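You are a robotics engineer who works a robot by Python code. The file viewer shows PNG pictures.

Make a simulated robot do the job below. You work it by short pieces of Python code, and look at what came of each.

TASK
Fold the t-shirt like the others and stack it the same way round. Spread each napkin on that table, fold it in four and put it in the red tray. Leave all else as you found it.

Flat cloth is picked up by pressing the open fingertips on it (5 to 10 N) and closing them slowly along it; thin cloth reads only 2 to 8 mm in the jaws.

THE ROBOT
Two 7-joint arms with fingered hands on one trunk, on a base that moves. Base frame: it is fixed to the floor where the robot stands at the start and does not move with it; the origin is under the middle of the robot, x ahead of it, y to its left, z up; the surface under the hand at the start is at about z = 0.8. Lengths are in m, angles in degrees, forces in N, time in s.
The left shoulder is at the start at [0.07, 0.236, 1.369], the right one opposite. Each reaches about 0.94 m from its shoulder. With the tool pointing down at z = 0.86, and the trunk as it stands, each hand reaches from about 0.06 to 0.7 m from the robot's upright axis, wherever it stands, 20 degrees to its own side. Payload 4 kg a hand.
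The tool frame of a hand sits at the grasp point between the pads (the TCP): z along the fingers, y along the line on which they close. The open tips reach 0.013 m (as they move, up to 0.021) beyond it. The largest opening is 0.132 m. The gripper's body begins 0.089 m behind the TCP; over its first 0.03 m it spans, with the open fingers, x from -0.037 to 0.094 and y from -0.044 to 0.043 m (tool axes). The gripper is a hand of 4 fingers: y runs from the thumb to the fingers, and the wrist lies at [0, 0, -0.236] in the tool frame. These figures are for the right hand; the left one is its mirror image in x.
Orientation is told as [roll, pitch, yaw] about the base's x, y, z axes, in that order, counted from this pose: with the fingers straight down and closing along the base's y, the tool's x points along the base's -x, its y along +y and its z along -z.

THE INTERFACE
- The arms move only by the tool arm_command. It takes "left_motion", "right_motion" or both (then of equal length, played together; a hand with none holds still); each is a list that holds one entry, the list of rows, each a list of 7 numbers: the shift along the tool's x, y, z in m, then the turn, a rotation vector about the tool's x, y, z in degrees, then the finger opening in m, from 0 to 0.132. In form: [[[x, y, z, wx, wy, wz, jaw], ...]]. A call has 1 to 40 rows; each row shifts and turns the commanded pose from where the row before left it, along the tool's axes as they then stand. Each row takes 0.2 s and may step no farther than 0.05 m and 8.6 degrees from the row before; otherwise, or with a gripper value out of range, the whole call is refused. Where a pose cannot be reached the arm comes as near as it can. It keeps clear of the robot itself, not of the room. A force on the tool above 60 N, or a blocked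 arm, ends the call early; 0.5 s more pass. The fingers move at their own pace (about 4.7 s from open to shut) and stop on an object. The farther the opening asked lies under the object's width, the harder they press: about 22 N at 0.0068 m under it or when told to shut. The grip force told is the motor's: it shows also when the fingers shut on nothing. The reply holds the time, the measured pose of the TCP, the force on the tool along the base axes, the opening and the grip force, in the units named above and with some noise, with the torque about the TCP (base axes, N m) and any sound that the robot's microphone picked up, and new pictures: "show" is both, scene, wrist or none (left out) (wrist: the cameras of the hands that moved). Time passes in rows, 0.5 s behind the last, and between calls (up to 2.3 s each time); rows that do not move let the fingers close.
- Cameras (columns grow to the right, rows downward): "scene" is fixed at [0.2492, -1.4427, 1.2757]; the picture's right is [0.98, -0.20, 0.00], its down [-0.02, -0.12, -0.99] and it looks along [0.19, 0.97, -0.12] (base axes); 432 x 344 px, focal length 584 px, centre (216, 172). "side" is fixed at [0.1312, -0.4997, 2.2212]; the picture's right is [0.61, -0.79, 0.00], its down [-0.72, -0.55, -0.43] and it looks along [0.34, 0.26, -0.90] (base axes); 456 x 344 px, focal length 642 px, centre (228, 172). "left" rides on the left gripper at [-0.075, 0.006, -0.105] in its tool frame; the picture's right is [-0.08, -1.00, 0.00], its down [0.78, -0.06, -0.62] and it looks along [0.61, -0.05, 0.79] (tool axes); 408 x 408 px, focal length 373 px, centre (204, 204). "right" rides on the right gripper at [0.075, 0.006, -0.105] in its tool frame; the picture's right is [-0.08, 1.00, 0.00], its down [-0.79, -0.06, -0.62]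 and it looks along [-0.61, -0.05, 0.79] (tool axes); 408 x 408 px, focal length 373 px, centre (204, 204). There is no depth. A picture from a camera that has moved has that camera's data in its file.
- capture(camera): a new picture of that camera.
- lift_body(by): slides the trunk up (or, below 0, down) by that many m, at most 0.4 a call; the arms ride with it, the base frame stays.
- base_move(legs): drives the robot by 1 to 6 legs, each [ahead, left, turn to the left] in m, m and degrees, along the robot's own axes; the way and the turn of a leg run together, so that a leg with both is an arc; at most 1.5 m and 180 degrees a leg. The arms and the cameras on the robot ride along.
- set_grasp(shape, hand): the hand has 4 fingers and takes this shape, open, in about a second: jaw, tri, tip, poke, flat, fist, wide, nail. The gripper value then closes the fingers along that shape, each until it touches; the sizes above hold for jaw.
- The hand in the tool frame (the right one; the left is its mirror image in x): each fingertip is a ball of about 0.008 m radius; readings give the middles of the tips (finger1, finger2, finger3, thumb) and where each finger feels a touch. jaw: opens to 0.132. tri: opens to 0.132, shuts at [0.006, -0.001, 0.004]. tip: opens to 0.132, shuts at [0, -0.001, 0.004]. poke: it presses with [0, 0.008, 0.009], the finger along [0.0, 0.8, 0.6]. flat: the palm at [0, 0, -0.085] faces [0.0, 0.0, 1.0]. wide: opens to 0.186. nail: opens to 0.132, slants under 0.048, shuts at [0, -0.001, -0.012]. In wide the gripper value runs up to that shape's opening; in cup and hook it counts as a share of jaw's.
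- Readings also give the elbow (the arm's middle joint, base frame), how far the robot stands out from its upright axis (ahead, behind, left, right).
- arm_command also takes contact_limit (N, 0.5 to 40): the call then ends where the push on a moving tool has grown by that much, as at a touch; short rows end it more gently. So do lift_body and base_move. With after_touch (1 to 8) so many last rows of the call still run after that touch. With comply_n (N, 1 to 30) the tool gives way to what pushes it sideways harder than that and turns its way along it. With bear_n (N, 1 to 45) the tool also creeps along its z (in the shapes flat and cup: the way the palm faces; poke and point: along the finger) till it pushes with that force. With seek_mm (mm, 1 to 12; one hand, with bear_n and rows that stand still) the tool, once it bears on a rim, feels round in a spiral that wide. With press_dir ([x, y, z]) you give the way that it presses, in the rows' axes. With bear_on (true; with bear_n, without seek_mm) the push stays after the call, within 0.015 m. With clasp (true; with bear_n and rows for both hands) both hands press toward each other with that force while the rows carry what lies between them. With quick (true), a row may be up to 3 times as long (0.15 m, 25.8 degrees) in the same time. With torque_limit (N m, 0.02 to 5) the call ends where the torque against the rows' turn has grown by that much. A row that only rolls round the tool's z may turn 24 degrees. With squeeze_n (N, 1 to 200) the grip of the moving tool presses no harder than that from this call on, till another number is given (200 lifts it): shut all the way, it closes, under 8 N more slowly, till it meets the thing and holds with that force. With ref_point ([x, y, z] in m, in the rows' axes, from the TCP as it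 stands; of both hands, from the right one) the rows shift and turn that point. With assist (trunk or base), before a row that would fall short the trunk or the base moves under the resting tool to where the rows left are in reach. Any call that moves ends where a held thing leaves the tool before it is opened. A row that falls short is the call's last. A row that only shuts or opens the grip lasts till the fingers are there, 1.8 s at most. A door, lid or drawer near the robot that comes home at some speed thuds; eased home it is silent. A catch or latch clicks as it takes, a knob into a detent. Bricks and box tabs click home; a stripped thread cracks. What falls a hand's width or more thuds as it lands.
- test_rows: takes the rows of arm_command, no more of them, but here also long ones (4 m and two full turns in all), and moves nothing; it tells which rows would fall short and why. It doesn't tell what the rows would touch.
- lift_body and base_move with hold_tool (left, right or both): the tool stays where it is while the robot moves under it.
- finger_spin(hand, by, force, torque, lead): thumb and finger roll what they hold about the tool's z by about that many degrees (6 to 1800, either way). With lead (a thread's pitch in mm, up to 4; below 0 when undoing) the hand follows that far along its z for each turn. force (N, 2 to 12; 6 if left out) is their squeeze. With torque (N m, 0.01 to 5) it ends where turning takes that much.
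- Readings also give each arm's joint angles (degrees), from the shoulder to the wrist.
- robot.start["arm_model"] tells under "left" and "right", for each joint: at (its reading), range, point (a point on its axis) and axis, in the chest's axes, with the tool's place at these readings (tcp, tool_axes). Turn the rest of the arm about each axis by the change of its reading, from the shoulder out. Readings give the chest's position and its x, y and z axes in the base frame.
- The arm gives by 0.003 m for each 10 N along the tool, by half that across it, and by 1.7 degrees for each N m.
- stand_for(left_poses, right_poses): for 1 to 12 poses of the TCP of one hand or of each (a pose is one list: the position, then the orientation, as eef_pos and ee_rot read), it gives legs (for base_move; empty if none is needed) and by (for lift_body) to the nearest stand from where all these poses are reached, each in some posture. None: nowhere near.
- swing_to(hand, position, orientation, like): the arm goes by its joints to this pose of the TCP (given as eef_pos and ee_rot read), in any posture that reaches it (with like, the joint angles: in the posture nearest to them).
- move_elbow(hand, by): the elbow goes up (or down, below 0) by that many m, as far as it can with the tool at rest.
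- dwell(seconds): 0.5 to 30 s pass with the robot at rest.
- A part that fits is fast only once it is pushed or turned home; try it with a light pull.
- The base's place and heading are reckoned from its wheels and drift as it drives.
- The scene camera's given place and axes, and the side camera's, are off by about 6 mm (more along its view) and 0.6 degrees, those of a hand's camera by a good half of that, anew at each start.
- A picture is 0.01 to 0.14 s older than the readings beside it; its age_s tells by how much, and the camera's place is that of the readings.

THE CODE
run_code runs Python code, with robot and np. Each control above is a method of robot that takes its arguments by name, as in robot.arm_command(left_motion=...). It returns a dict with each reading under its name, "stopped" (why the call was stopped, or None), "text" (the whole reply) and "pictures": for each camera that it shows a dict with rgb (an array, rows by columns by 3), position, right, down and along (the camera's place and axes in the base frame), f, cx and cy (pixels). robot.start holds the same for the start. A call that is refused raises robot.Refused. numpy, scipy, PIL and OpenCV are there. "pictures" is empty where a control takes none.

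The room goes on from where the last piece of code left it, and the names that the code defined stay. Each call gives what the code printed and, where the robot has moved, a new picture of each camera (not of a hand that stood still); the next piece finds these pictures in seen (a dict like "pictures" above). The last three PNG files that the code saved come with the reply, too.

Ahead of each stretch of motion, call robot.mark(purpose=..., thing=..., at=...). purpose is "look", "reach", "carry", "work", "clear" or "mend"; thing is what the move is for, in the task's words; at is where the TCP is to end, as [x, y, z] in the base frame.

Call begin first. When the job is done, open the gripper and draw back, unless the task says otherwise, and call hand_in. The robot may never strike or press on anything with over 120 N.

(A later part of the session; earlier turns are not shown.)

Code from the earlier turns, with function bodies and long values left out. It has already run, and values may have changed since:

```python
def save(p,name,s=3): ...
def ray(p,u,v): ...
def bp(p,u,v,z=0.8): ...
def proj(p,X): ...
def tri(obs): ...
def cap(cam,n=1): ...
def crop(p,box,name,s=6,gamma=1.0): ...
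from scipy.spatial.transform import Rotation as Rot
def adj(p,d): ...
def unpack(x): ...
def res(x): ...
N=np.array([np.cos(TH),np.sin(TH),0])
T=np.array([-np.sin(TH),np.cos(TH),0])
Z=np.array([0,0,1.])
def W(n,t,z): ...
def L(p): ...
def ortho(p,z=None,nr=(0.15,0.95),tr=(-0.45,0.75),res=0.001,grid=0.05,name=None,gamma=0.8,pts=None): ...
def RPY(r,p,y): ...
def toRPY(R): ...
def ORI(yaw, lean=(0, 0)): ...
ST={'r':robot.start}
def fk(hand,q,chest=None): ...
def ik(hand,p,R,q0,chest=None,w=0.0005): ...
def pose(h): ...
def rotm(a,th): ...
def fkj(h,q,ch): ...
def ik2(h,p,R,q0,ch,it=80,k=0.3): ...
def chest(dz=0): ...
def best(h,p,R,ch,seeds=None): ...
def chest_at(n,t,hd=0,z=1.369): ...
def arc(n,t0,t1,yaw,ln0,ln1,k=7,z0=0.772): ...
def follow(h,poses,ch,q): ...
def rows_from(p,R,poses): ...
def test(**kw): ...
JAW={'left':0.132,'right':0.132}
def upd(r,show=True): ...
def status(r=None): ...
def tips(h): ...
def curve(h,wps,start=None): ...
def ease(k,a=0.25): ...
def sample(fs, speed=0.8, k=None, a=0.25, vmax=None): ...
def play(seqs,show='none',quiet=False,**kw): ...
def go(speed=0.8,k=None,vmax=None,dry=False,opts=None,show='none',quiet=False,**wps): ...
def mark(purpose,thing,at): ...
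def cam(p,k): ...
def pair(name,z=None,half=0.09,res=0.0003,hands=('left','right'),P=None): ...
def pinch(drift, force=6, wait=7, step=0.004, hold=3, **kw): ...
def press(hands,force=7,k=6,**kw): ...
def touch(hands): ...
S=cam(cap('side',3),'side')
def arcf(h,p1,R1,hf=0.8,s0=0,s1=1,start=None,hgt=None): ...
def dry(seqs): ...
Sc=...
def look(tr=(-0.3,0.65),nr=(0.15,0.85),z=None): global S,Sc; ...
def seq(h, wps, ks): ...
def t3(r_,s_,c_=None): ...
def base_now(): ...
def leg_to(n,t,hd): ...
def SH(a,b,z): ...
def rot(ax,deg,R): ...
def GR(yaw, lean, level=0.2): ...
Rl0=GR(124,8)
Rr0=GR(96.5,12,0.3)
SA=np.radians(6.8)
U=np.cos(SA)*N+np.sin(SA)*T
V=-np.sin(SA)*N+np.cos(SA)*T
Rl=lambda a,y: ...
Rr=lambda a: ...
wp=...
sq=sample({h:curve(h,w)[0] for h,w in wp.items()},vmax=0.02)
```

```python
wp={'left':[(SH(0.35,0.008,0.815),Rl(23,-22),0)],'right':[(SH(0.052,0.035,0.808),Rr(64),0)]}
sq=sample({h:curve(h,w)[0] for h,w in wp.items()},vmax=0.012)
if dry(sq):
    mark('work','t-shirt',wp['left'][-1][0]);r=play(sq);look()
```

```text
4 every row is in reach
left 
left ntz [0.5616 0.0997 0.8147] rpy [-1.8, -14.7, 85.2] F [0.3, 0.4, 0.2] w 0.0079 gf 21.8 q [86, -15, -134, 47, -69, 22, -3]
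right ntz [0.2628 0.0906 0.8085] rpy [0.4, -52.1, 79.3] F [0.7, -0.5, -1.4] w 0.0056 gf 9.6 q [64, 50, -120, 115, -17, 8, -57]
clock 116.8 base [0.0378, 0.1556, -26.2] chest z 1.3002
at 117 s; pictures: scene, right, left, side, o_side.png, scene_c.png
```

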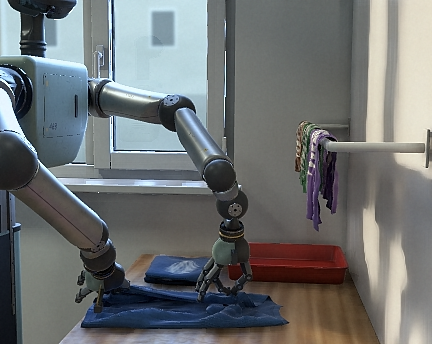

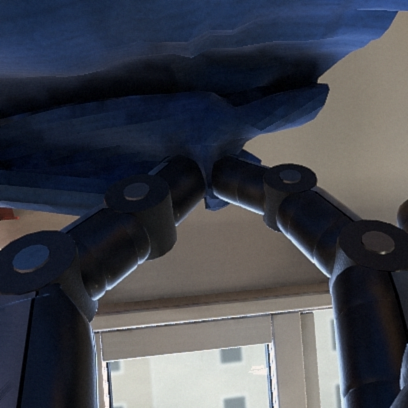

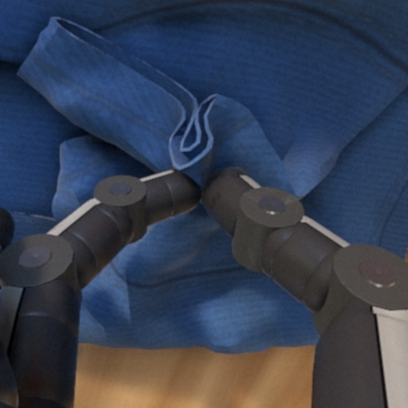

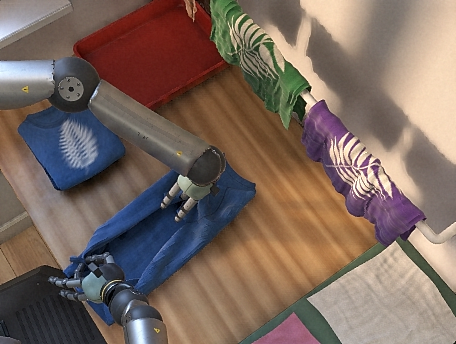

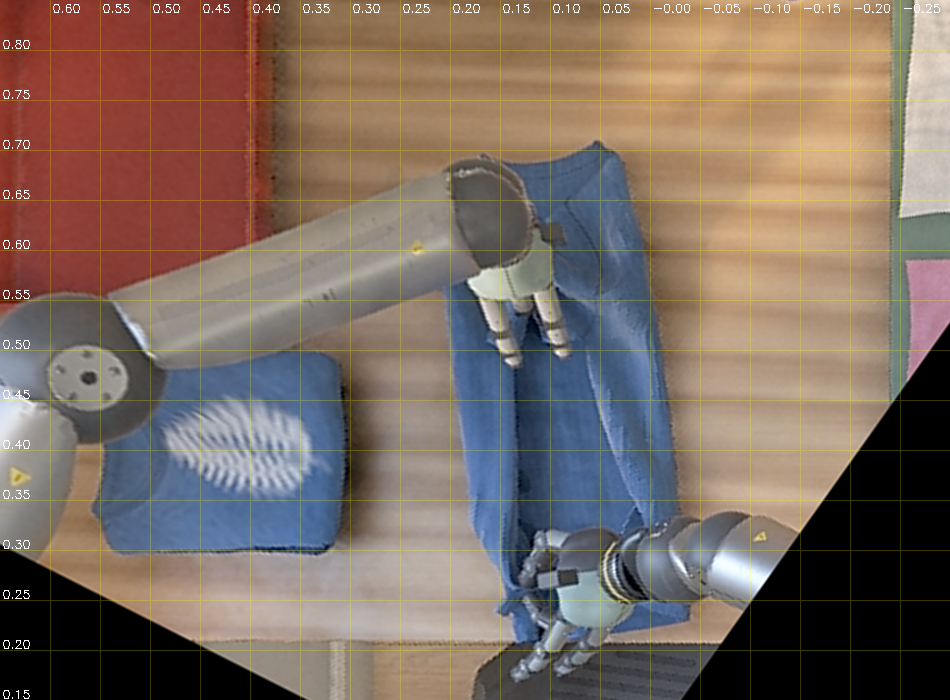

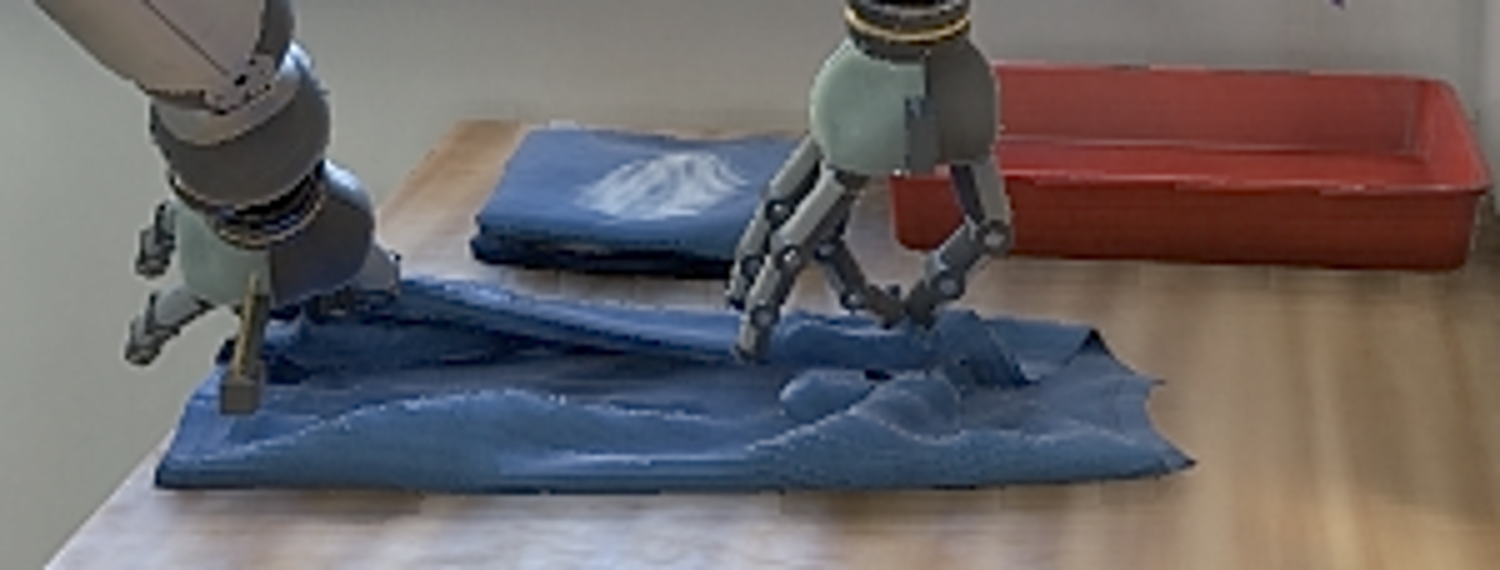

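```python
JAW['left']=0.008;JAW['right']=0.006
sq={'left':seq('left',[(SH(0.35,0.002,0.814),Rl(23,-22),0.03),(SH(0.345,-0.005,0.85),Rl(15,-22),0.04),(SH(0.30,0.12,0.93),GR(100,5),0.04),(SH(0.27,0.22,0.94),GR(100,10),0.04)],[5,3,5,4]),
    'right':seq('right',[(SH(0.052,0.030,0.809),Rr(64),0.03),(SH(0.055,0.005,0.84),Rr(55),0.04),(SH(0.12,-0.09,0.91),Rr(30),0.04),(SH(0.17,-0.14,0.93),Rr(20),0.04)],[5,3,5,4])}
if dry(sq):
    mark('clear','t-shirt',SH(0.27,0.22,0.94));r=play(sq);look()
```

```text
17 every row is in reach
left 
left ntz [0.4568 0.3006 0.9408] rpy [0.4, 9.9, 82.9] F [0.9, 0.6, -0.2] w 0.0376 gf 0.1 q [106, 53, -120, 125, -61, -2, -2]
right ntz [ 0.4011 -0.0666  0.9303] rpy [0.8, -7.9, 79.3] F [0.1, 0.2, -0.3] w 0.0393 gf 0.0 q [101, 42, -116, 118, -63, 3, -31]
clock 121.8 base [0.0378, 0.1556, -26.2] chest z 1.3001
at 122 s; pictures: scene, right, left, side, o_side.png, scene_c.png
```

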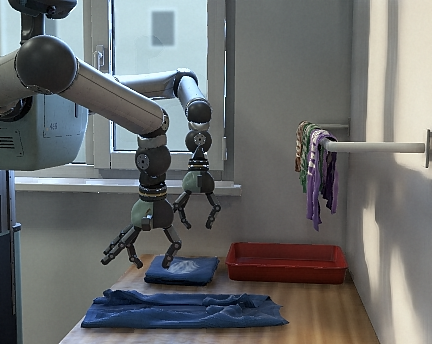

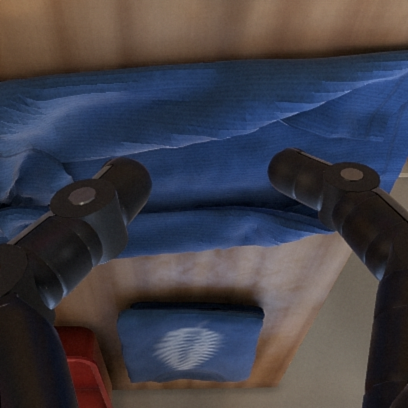

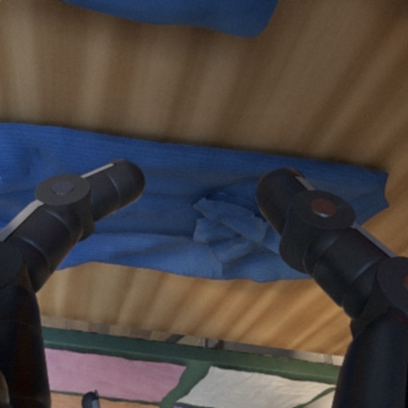

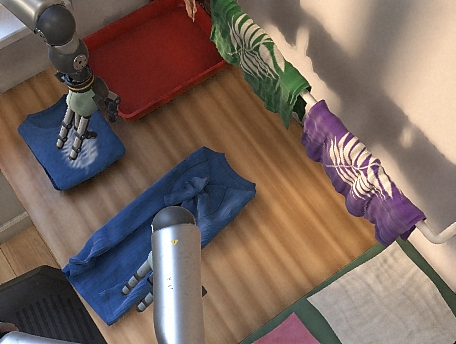

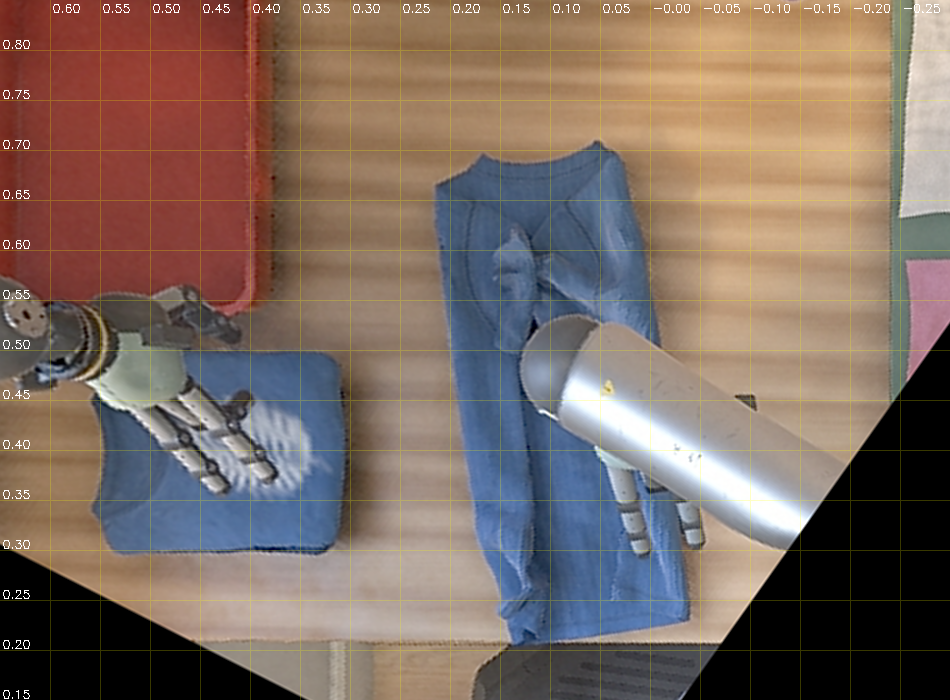

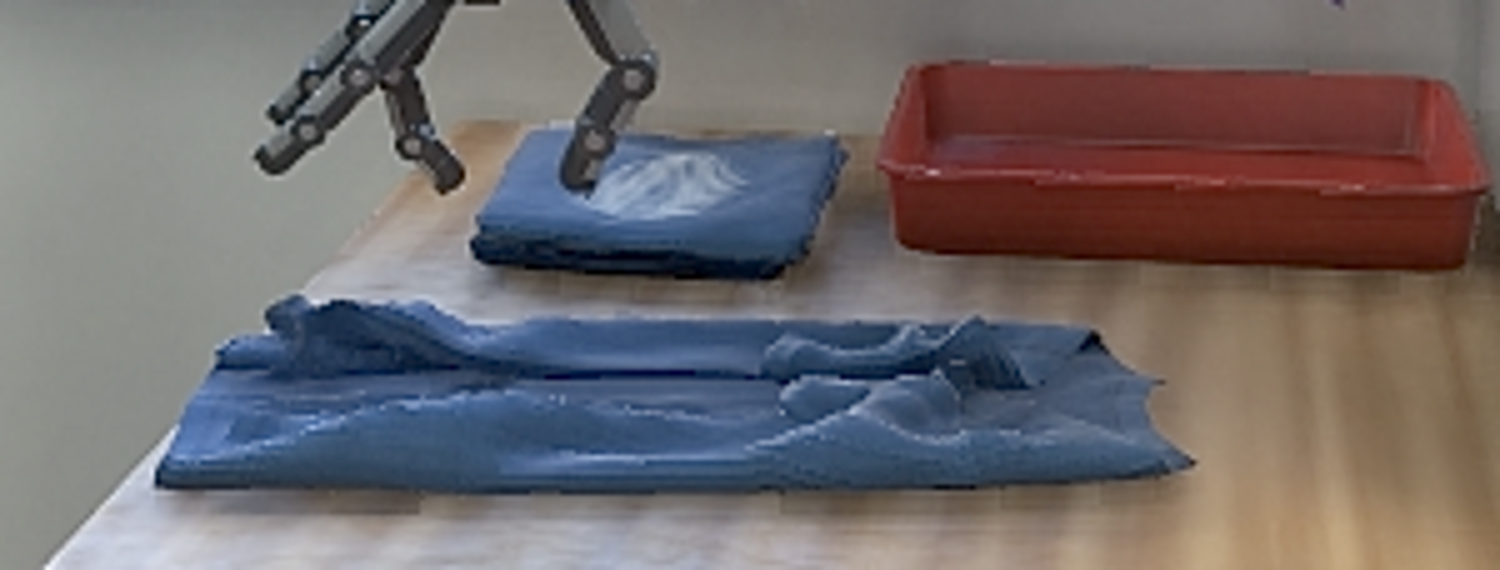

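```python
B={k:cap(k,4) for k in ['right','left']}
ortho(S,z=0.768,nr=(0.18,0.74),tr=(-0.08,0.28),res=0.0005,grid=0.02,gamma=0.5,name='o_side.png')
crop(Sc,(75,275,175,325),'scene_c.png',12,0.55)
crop(B['right'],(200,180,408,270),'r_c.png',6,0.5)
for nm,o in {'top':[(S,0,0)]}.items():pass
print(ST['r']['left_elbow'],L(ST['r']['left_elbow']))
```

```text
[0.528, 0.4729, 1.3469] [0.3645 0.6079 1.3469]
at 122 s; pictures: o_side.png, scene_c.png, r_c.png
```

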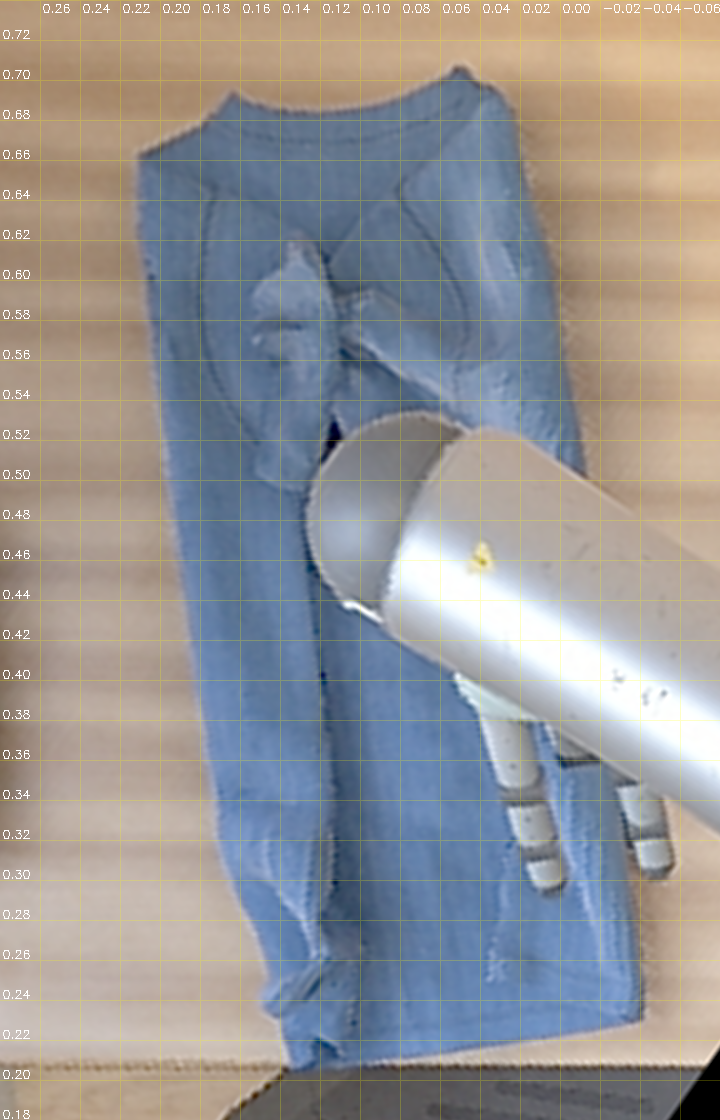

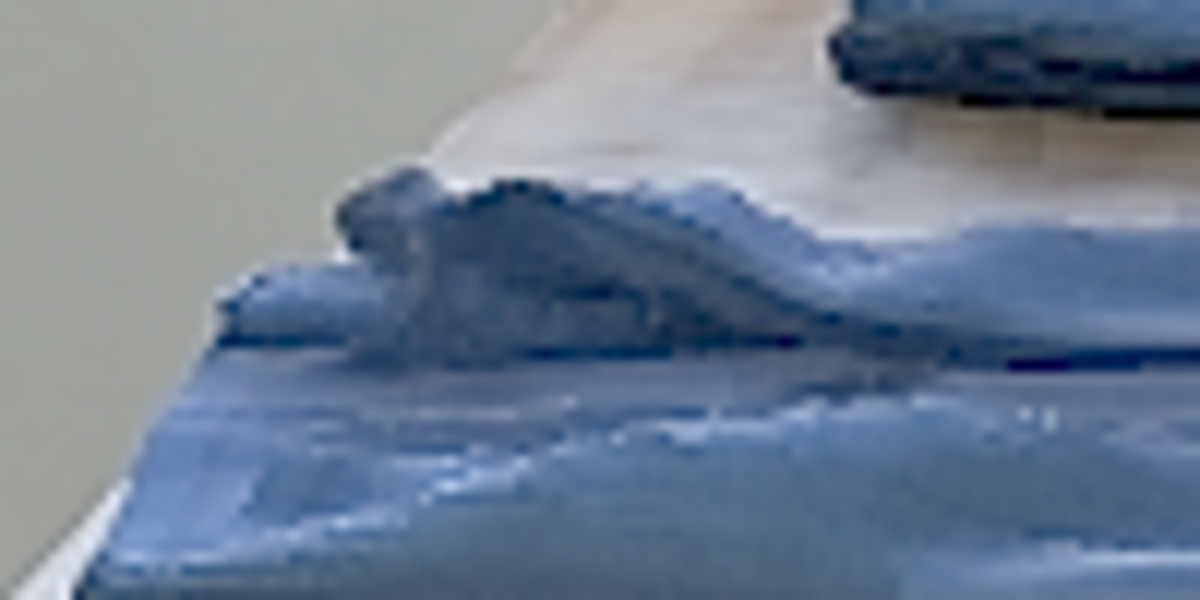

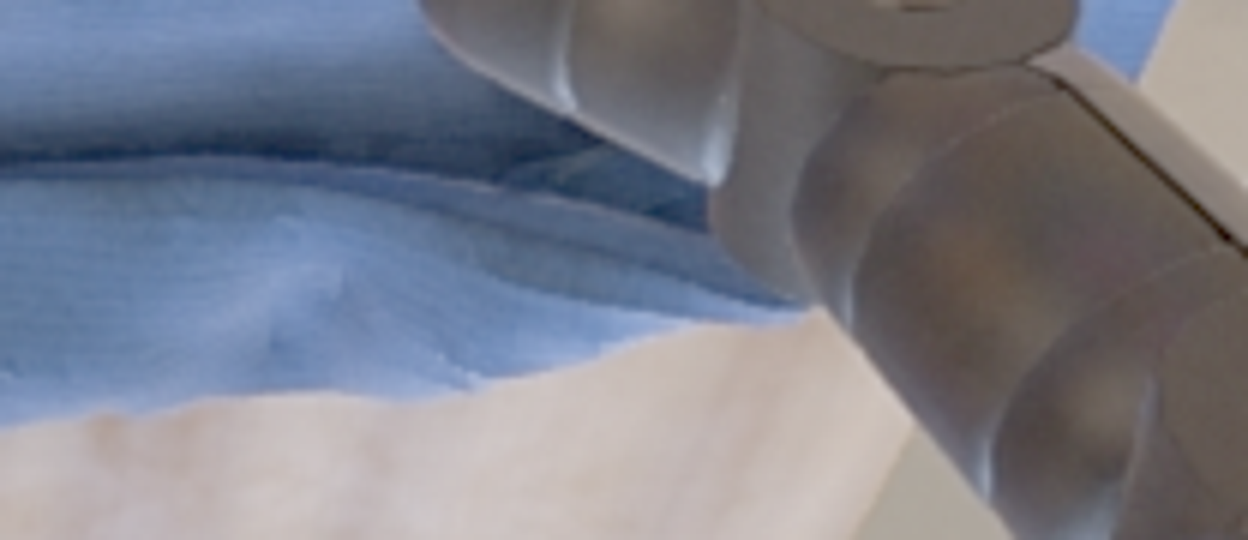

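```python
wp={'left':[(W(0.56,0.15,0.86),ORI(88),0.036),(W(0.576,0.134,0.815),ORI(85),0.036),(W(0.576,0.134,0.787),ORI(85),0.036)],
    'right':[(W(0.30,0.08,0.87),ORI(96,(0,-5)),0.022),(W(0.269,0.162,0.83),ORI(96,(0,-5)),0.022),(W(0.267,0.165,0.797),ORI(96,(0,-5)),0.022)]}
s1=sample({h:curve(h,w)[0] for h,w in wp.items()},vmax=0.035)
w2=[(W(0.269,0.125,0.796),ORI(96,(0,-5)),0.022),(W(0.272,0.095,0.790),ORI(96,(0,-5)),0.022),(W(0.274,0.078,0.783),ORI(96,(0,-5)),0.022)]
s2=sample({'right':curve('right',w2,start=s1['right'][-1])[0]},vmax=0.013,a=0.15)
sq={'right':s1['right']+s2['right'],'left':s1['left']+[s1['left'][-1]]*len(s2['right'])}
if dry(sq):
    mark('work','t-shirt',w2[-1][0]);r=play(sq);look()
```

```text
22 every row is in reach
left 
left ntz [0.576  0.1343 0.7868] rpy [-0.1, -0.2, 67.6] F [0.6, 0.4, 0.1] w 0.036 gf 0.1 q [86, 5, -125, 67, -55, 9, -21]
right ntz [0.2748 0.077  0.7825] rpy [-0.9, -4.7, 78.8] F [0.1, 0.6, 0.0] w 0.0221 gf 0.0 q [80, 14, -125, 120, -56, -27, -5]
clock 126.7 base [0.0378, 0.1556, -26.2] chest z 1.2996
at 127 s; pictures: scene, right, left, side, o_side.png, scene_c.png
```

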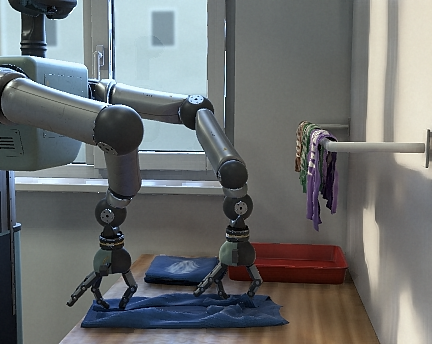

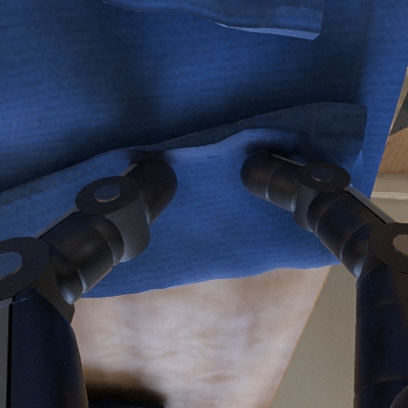

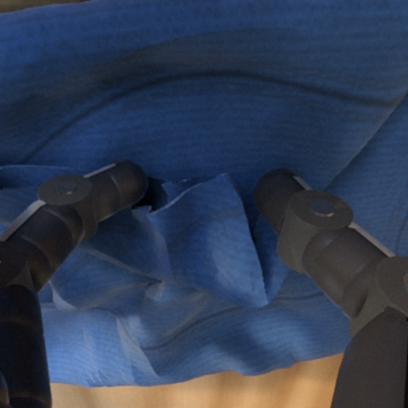

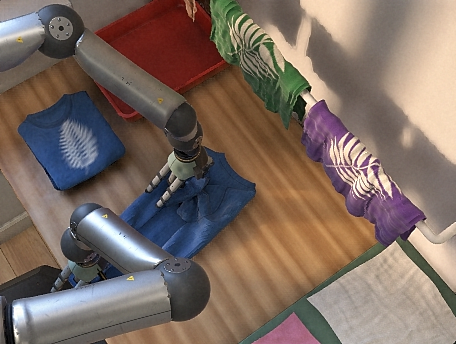

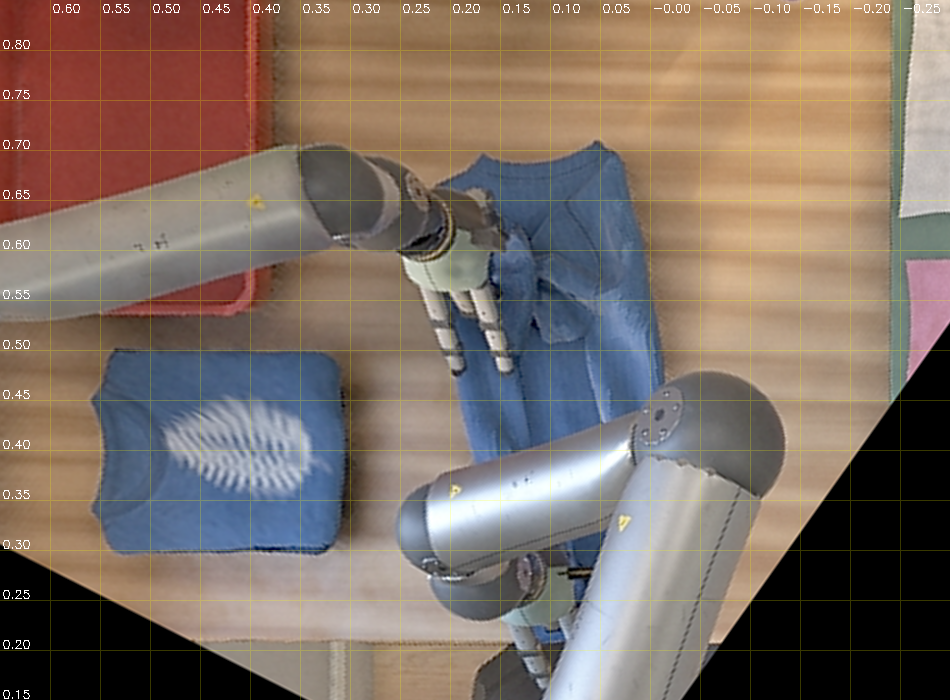

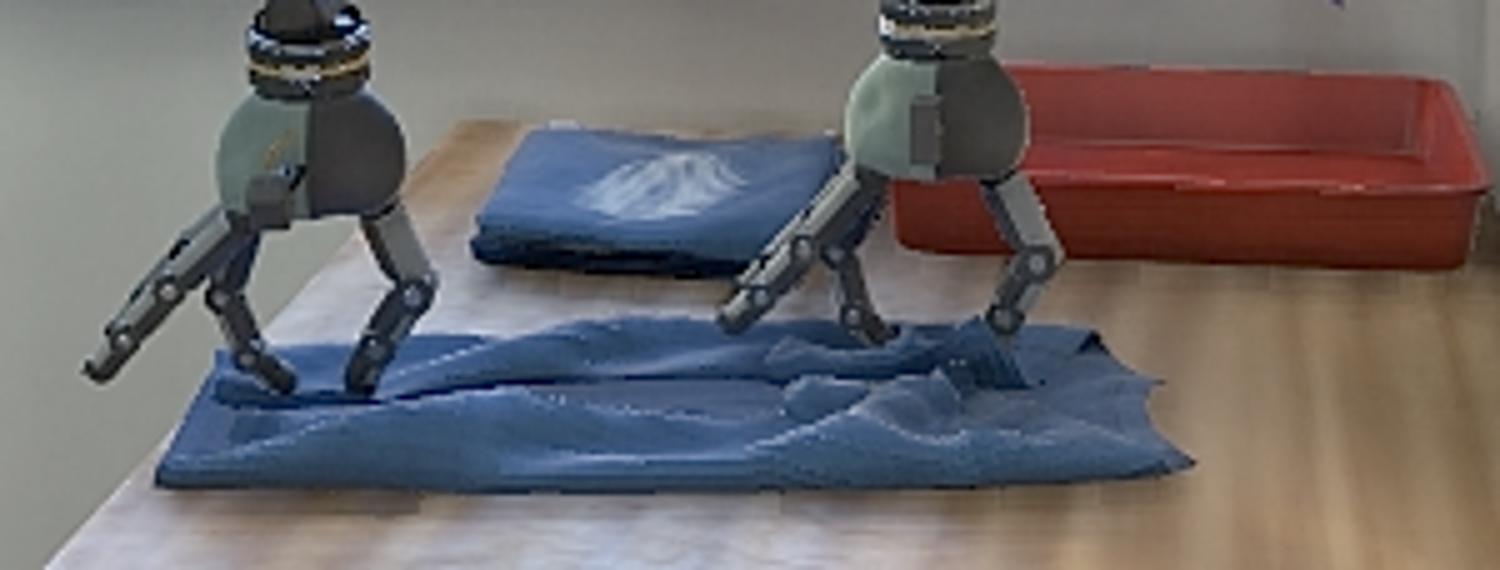

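```python
def t2(**kw):
    t=test(**kw);return ' | '.join(l[:150] for l in t.split('\n') if 'fingertips' not in l)
for sep in(0.12,0.14,0.16,0.18):
  for ln in(-8,-15):
    c=0.118
    print(sep,ln,t2(left=[(W(0.60,0.2,0.85),GR(40,0),0.032),(W(0.648,c+sep/2,0.775),GR(7,ln),0.032)],right=[(W(0.5,0.0,0.87),GR(140,0),0.032),(W(0.666,c-sep/2,0.775),GR(187,-ln),0.032)]))
```

```text
0.12 -8 every row is in reach
0.12 -15 every row is in reach
0.14 -8 every row is in reach
0.14 -15 every row is in reach
0.16 -8 every row is in reach
0.16 -15 every row is in reach
0.18 -8 every row is in reach
0.18 -15 every row is in reach
at 127 s; pictures: scene, side
```

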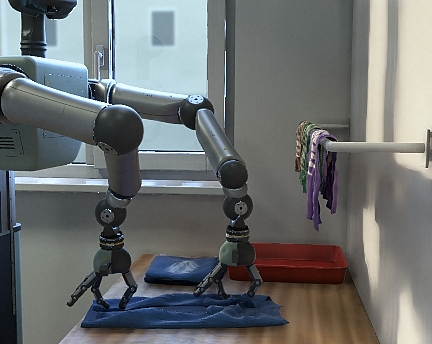

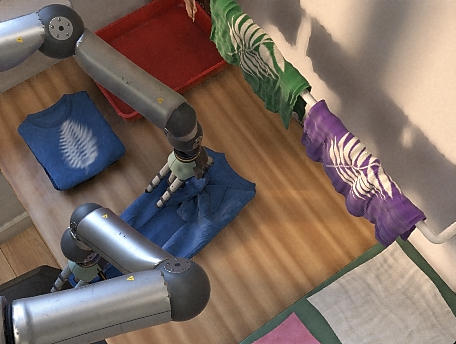

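```python
Rl0=GR(11,-7,1.5);Rr0=GR(182,7,1.5)
print(toRPY(Rl0),L(-Rl0[:,2]),L(-Rr0[:,2]))
wp={'left':[(W(0.578,0.15,0.83),GR(75,0),0.034),(W(0.625,0.18,0.835),GR(25,-10),0.032),(W(0.645,0.179,0.81),Rl0,0.032),(W(0.647,0.1785,0.795),Rl0,0.032)],
    'right':[(W(0.285,0.065,0.83),ORI(100,(0,-5)),0.026),(W(0.48,0.02,0.87),GR(145,8),0.032),(W(0.65,0.05,0.825),GR(180,10),0.032),(W(0.667,0.055,0.795),Rr0,0.032)]}
sq=sample({h:curve(h,w)[0] for h,w in wp.items()})
if dry(sq):
    mark('reach','t-shirt',wp['right'][-1][0]);r=play(sq)
    pair('pair.png',z=0.766,P={k:cap(k,2) for k in('left','right')})
```

```text
[ 1.5 -7.  -6.2] [-0.1146 -0.0489  0.9922] [-0.1227  0.0219  0.9922]
17 every row is in reach
left 
STOPPED: stopped in row 17 (left hand): the arm was blocked (hand on the other arm); the commanded pose is now the measured one
left ntz [0.6467 0.1792 0.8045] rpy [1.3, -6.9, -5.8] F [0.6, 1.4, 0.1] w 0.0314 gf 0.0 q [75, 12, -98, 54, -70, -12, -117]
right ntz [0.6617 0.0533 0.8035] rpy [0.9, 7.4, 164.3] F [-0.1, -1.7, -0.4] w 0.0304 gf 0.0 q [84, -12, -138, 37, -48, 24, -125]
clock 131.9 base [0.0378, 0.1556, -26.2] chest z 1.3001
at 132 s; pictures: scene, right, left, side, pair.png
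```

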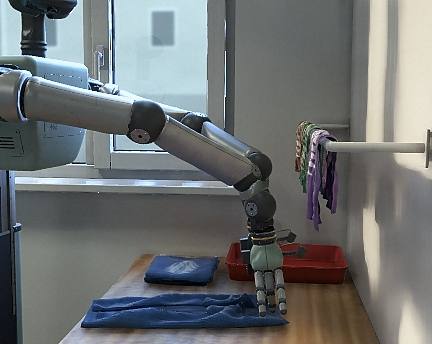

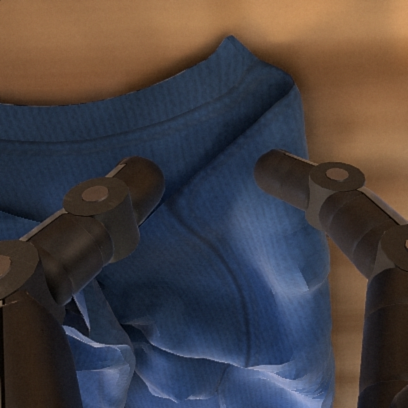

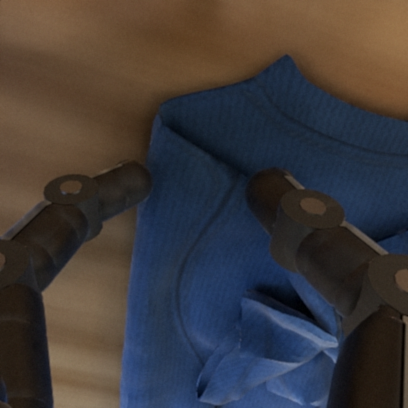

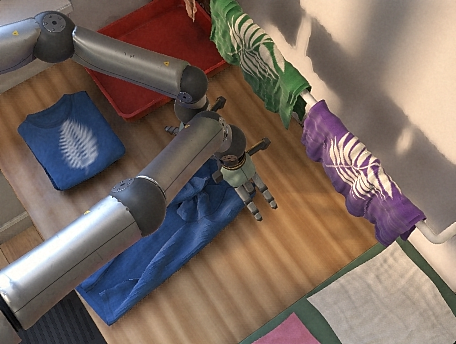

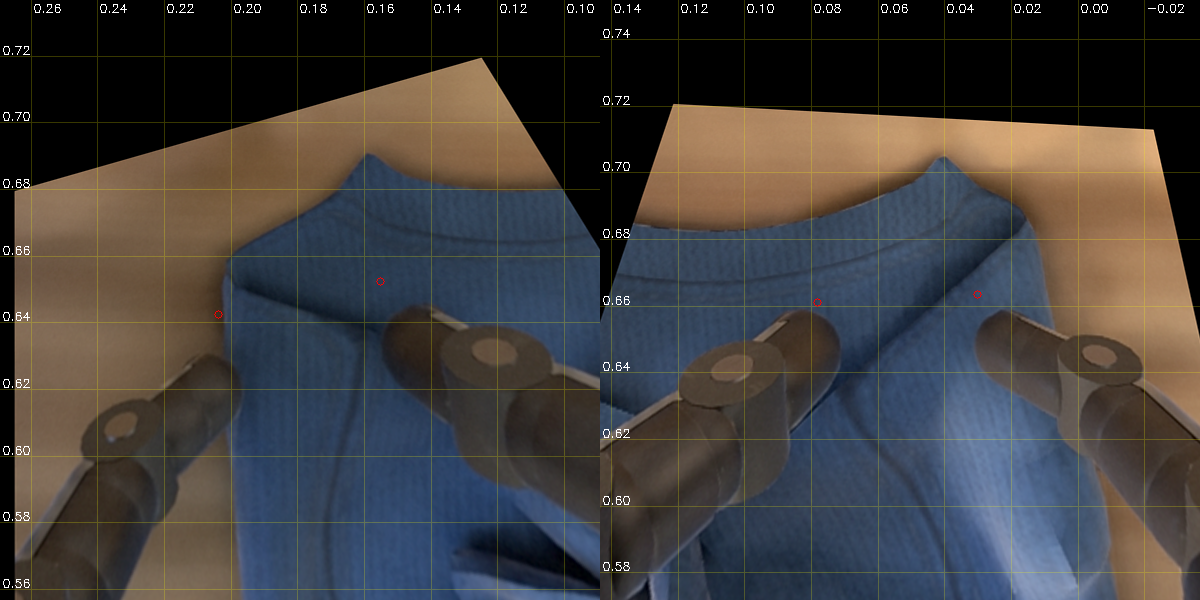

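```python
OFF=np.array([-0.002,-0.008])  # wrist-camera frame minus side-camera frame (n,t) at this stand
Rl0=GR(0,-7,-1.0);Rr0=GR(192,7,-1.0)
mark('mend','t-shirt',W(0.66,0.024,0.782))
wp={'left':[(W(0.640,0.187,0.798),Rl0,0.033),(W(0.637,0.1875,0.781),Rl0,0.033)],'right':[(W(0.660,0.026,0.798),Rr0,0.033),(W(0.659,0.023,0.783),Rr0,0.033)]}
r=play(sample({h:curve(h,w)[0] for h,w in wp.items()},vmax=0.012))
pair('pair.png',z=0.764,P={k:cap(k,2) for k in('left','right')})
```

```text
left ntz [0.6366 0.1875 0.781 ] rpy [-1.1, -7.0, -16.9] F [0.5, 0.2, 0.1] w 0.032 gf 0.1 q [74, 16, -100, 61, -64, -12, -127]
right ntz [0.6587 0.021  0.7834] rpy [-0.8, 7.4, 174.9] F [0.3, -0.3, 0.1] w 0.032 gf 0.1 q [81, -6, -130, 38, -49, 20, -144]
clock 134.3 base [0.0378, 0.1556, -26.2] chest z 1.3002
at 134 s; pictures: scene, right, left, side, pair.png
```

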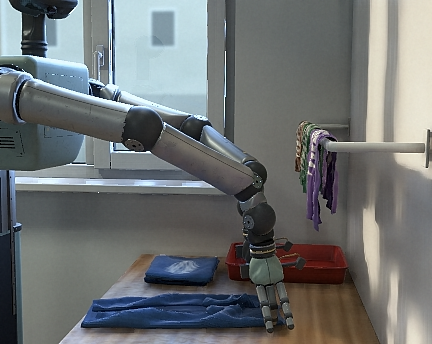

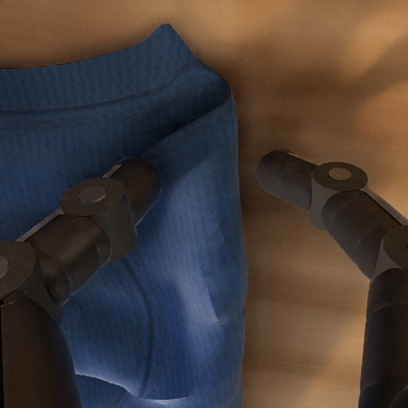

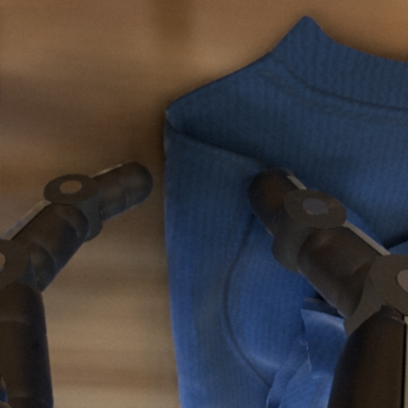

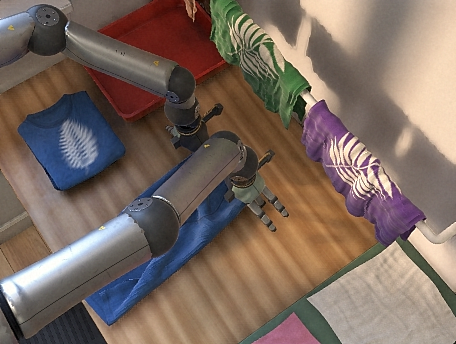

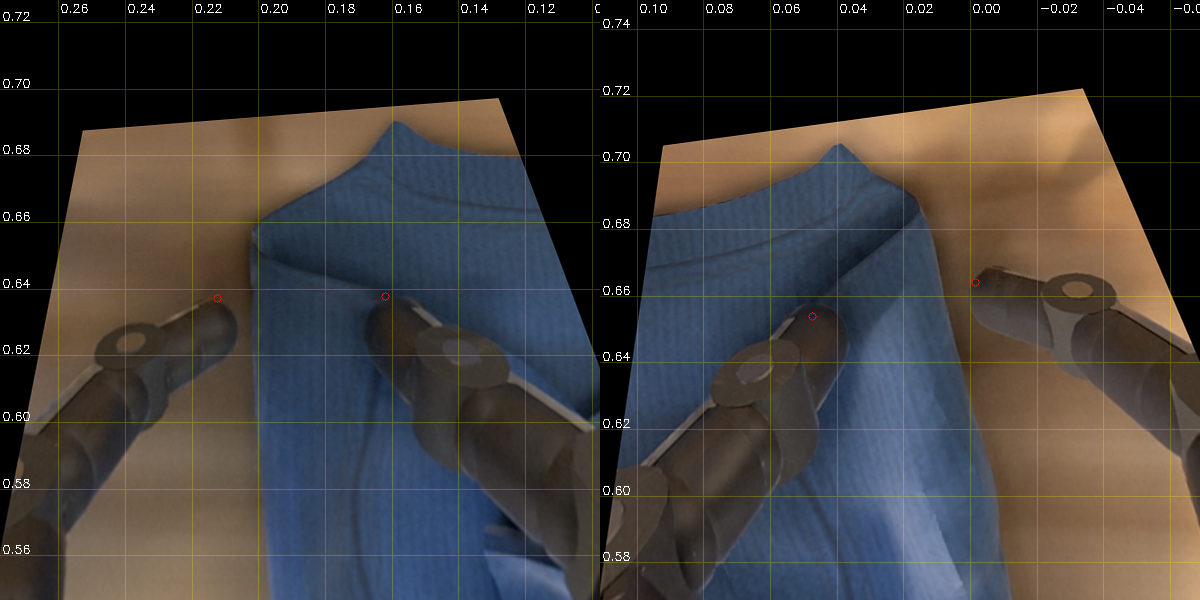

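```python
def pinch(drift,force=6,wait=6,step=0.004,hold=3,tilt=None,**kw):
    k=int(np.ceil(max(JAW[h] for h in drift)/step));mo={}
    for h,dv in drift.items():
        p,R=pose(h);d=R.T@np.asarray(dv,float)/k;j0=JAW[h];tx=float((tilt or {}).get(h,0))
        mo[h+'_motion']=[[[0,0,0,tx,0,0,j0]]+[[0,0,0,0,0,0,j0]]*(wait-1)+[[float(d[0]),float(d[1]),float(d[2]),0,0,0,float(max(0,j0*(1-(i+1)/k)))] for i in range(k)]+[[0,0,0,0,0,0,0]]*hold]
        JAW[h]=0.0
    r=robot.arm_command(**mo,bear_n=force,**kw);upd(r);return r
mark('work','t-shirt',W(0.657,0.035,0.775))
Rl0=GR(0,-7,-2.3);Rr0=GR(192,7,-2.3)
r=pinch({'left':-0.013*pose('left')[1][:,1],'right':-0.013*pose('right')[1][:,1]},force=6,wait=5,tilt={'left':1.3,'right':1.4})
touch(['left','right'])
```

```text
left ntz [0.6384 0.1751 0.7709] rpy [-2.2, -7.0, -17.2] F [-0.1, 1.6, 6.1] w 0.0149 gf 22.5 q [73, 14, -101, 57, -62, -10, -129]
right ntz [0.6575 0.0334 0.7732] rpy [-2.1, 7.1, 174.7] F [0.1, -2.1, 6.4] w 0.0125 gf 21.9 q [78, -9, -132, 32, -48, 23, -144]
clock 137.9 base [0.0378, 0.1556, -26.2] chest z 1.3003
left [] M tool [0.106 0.127 0.022] F tool [-0.2  1.3 -6.2]
[[0.6387 0.1828 0.7692]
 [0.6381 0.1633 0.7701]] [[-0.0001, 0.0078, 0.0014], [0.0004, -0.0118, 0.0012]]
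right ['right_touch: [-, -, [-0.0237, 0.0804, 0.0093], -]'] M tool [-0.021 -0.069 -0.04 ] F tool [ 1.1  1.8 -6.4]
[[0.659  0.0257 0.772 ]
 [0.6547 0.0448 0.772 ]] [[-0.0003, 0.0079, 0.0009], [-0.0006, -0.0117, 0.0016]]
at 138 s; pictures: scene, right, left, side
```

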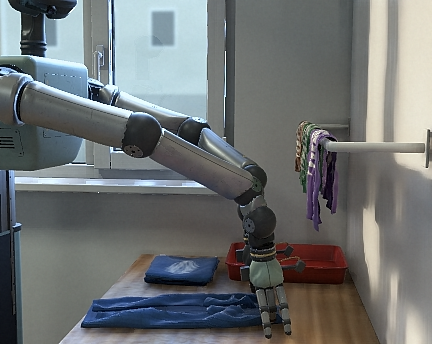

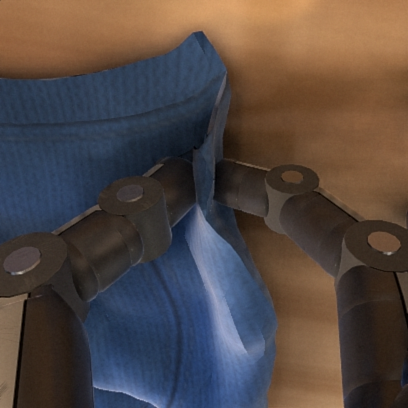

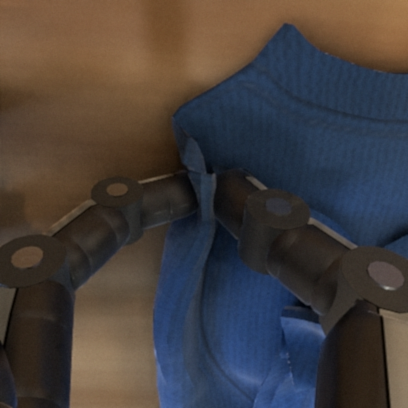

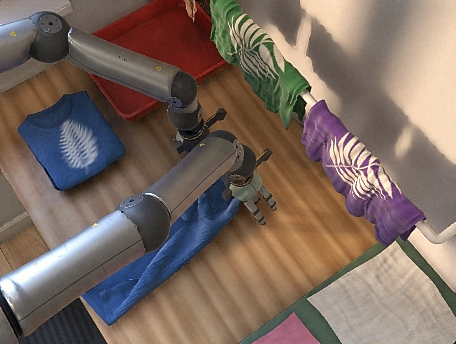

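```python
O=W(0.213,0.042,0)
G0={h:pose(h) for h in('left','right')};M0=(G0['left'][0]+G0['right'][0])/2
def both(m,Rw,j=0,spread=0):
    out={}
    for h in G0:
        d=G0[h][0]-M0;out[h]=(m+Rw@(d*(1+spread/2/np.linalg.norm(d))),Rw@G0[h][1],j)
    return out
def RV(phi): return Rot.from_rotvec(-V*np.radians(phi)).as_matrix()
def wps(lst): return {h:[x[h] for x in lst] for h in lst[0]}
wp=wps([both(SH(0.432,0.01,0.815),RV(8)),both(SH(0.385,0.009,0.88),RV(18)),both(SH(0.315,0.008,0.925),RV(28))])
sq=sample({h:curve(h,w)[0] for h,w in wp.items()},vmax=0.025)
if dry(sq):
    mark('work','t-shirt',SH(0.315,0.008,0.925));r=play(sq);look()
```

```text
11 every row is in reach
left 
left ntz [0.5161 0.1575 0.9211] rpy [1.8, -34.7, -18.6] F [0.1, -0.4, -0.7] w 0.0139 gf 22.2 q [94, 13, -115, 116, -82, -39, -65]
right ntz [0.5325 0.017  0.9236] rpy [0.5, 35.0, 175.8] F [1.0, -1.6, -0.1] w 0.0122 gf 22.3 q [99, 28, -123, 117, -42, -36, -123]
clock 141.2 base [0.0378, 0.1556, -26.2] chest z 1.2995
at 141 s; pictures: scene, right, left, side, o_side.png, scene_c.png
```

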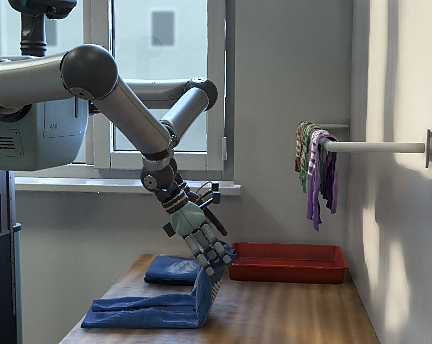

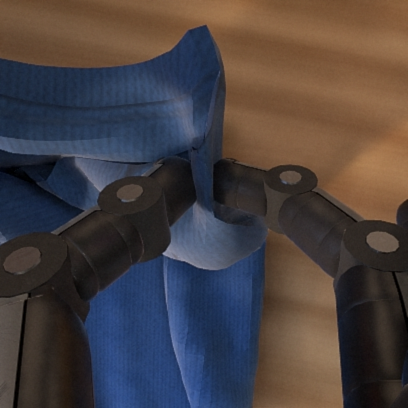

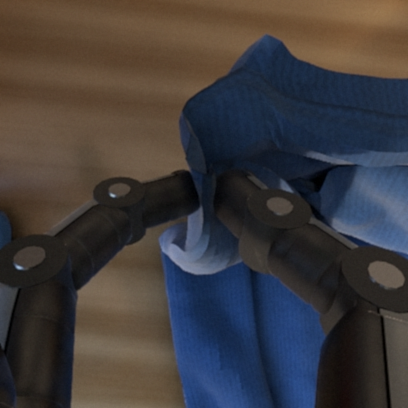

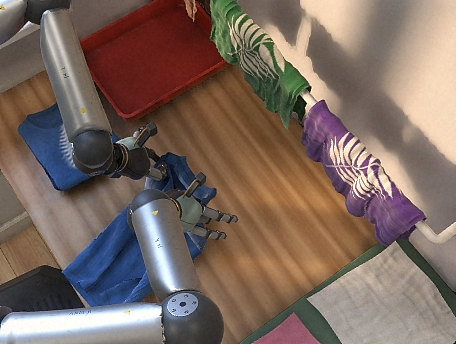

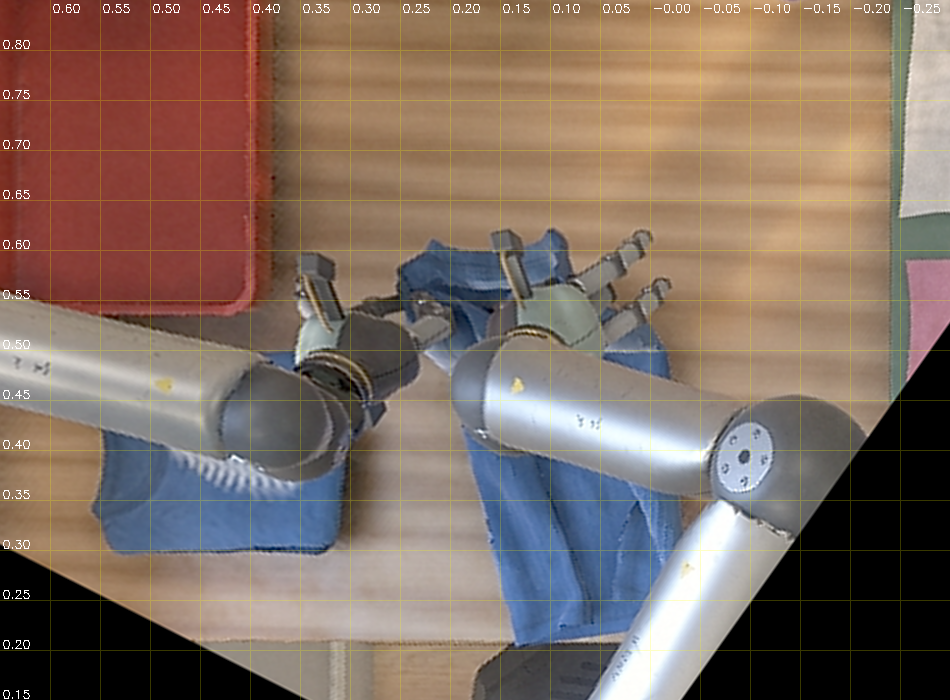

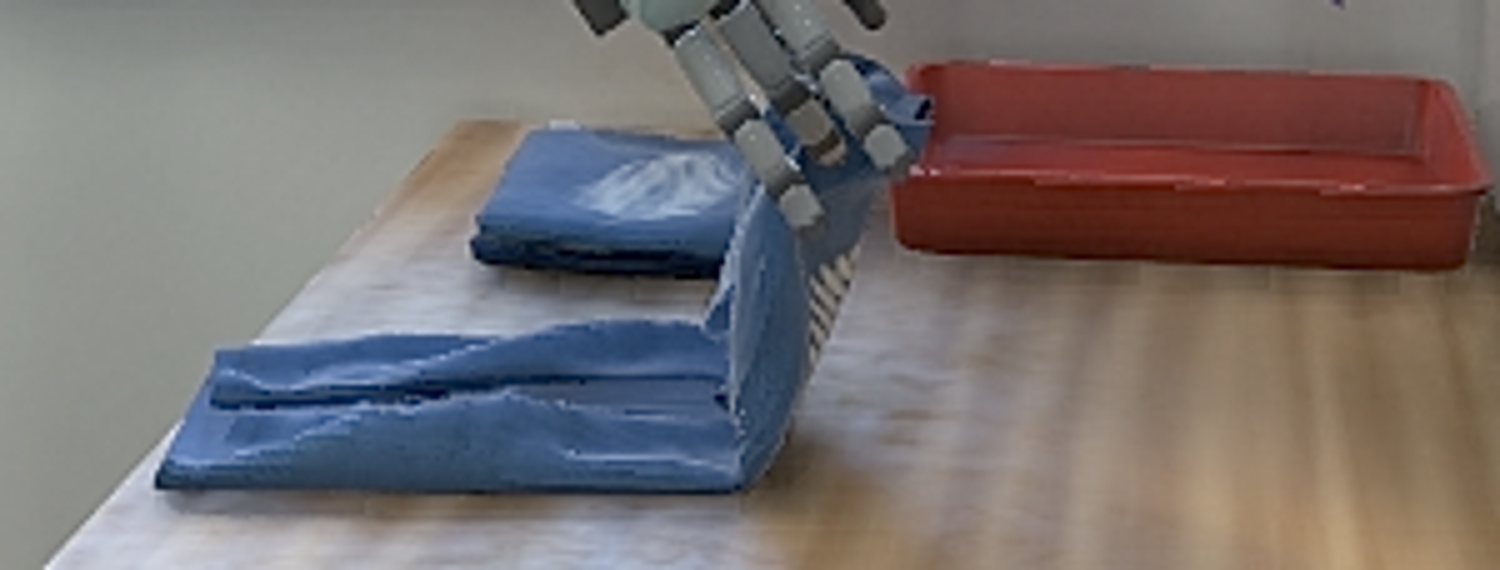

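```python
n0,t0,h0=base_now();print(L(ST['r']['left_elbow']))
mark('work','t-shirt',SH(0.13,0.008,0.925))
r=upd(robot.base_move(legs=[leg_to(n0-0.185*np.cos(SA),t0-0.185*np.sin(SA),h0)]));print(base_now())
m=(pose('left')[0]+pose('right')[0])/2;print((m-O)@U,(m-O)@V)
wp=wps([both(SH(0.095,0.007,0.89),RV(50)),both(SH(0.072,0.006,0.842),RV(72))])
sq=sample({h:curve(h,w)[0] for h,w in wp.items()},vmax=0.02)
if dry(sq):
    r=play(sq)
look()
```

```text
[0.4491 0.3788 1.3072]
left ntz [0.3289 0.1363 0.9212] rpy [1.8, -34.7, -18.6] F [0.2, -0.7, -0.7] w 0.0139 gf 21.9 q [94, 13, -115, 116, -82, -39, -65]
right ntz [ 0.3458 -0.0043  0.9237] rpy [0.5, 35.1, 175.9] F [1.0, -1.6, -0.5] w 0.0122 gf 21.8 q [99, 28, -123, 117, -42, -36, -123]
clock 143.4 base [-0.1405, 0.1894, -26.1] chest z 1.2996
(np.float64(-0.19022371455653173), np.float64(0.13938274075478332), np.float64(-8.900000000000002))
0.12634418741640796 0.009070686203059598
8 left hand would fall short: row 4, 5, 6, 7, 8 (row 4: the arm would meet the robot's body; short by 0.009 m and 4.0 degrees; another posture of the arm reaches the last pose; with assist the robot looks for a place from which the rows are in reach)
right hand would fall short: row 4, 5, 6, 7, 8 (row 4: joint 3, 7 at its end (1 is at the shoulder); short by 0.003 m and 2.0 degrees; another posture of the arm reaches the last pose; with assist the robot looks for a place from which the rows are in reach)
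left
at 144 s; pictures: scene, right, left, side, o_side.png, scene_c.png
```

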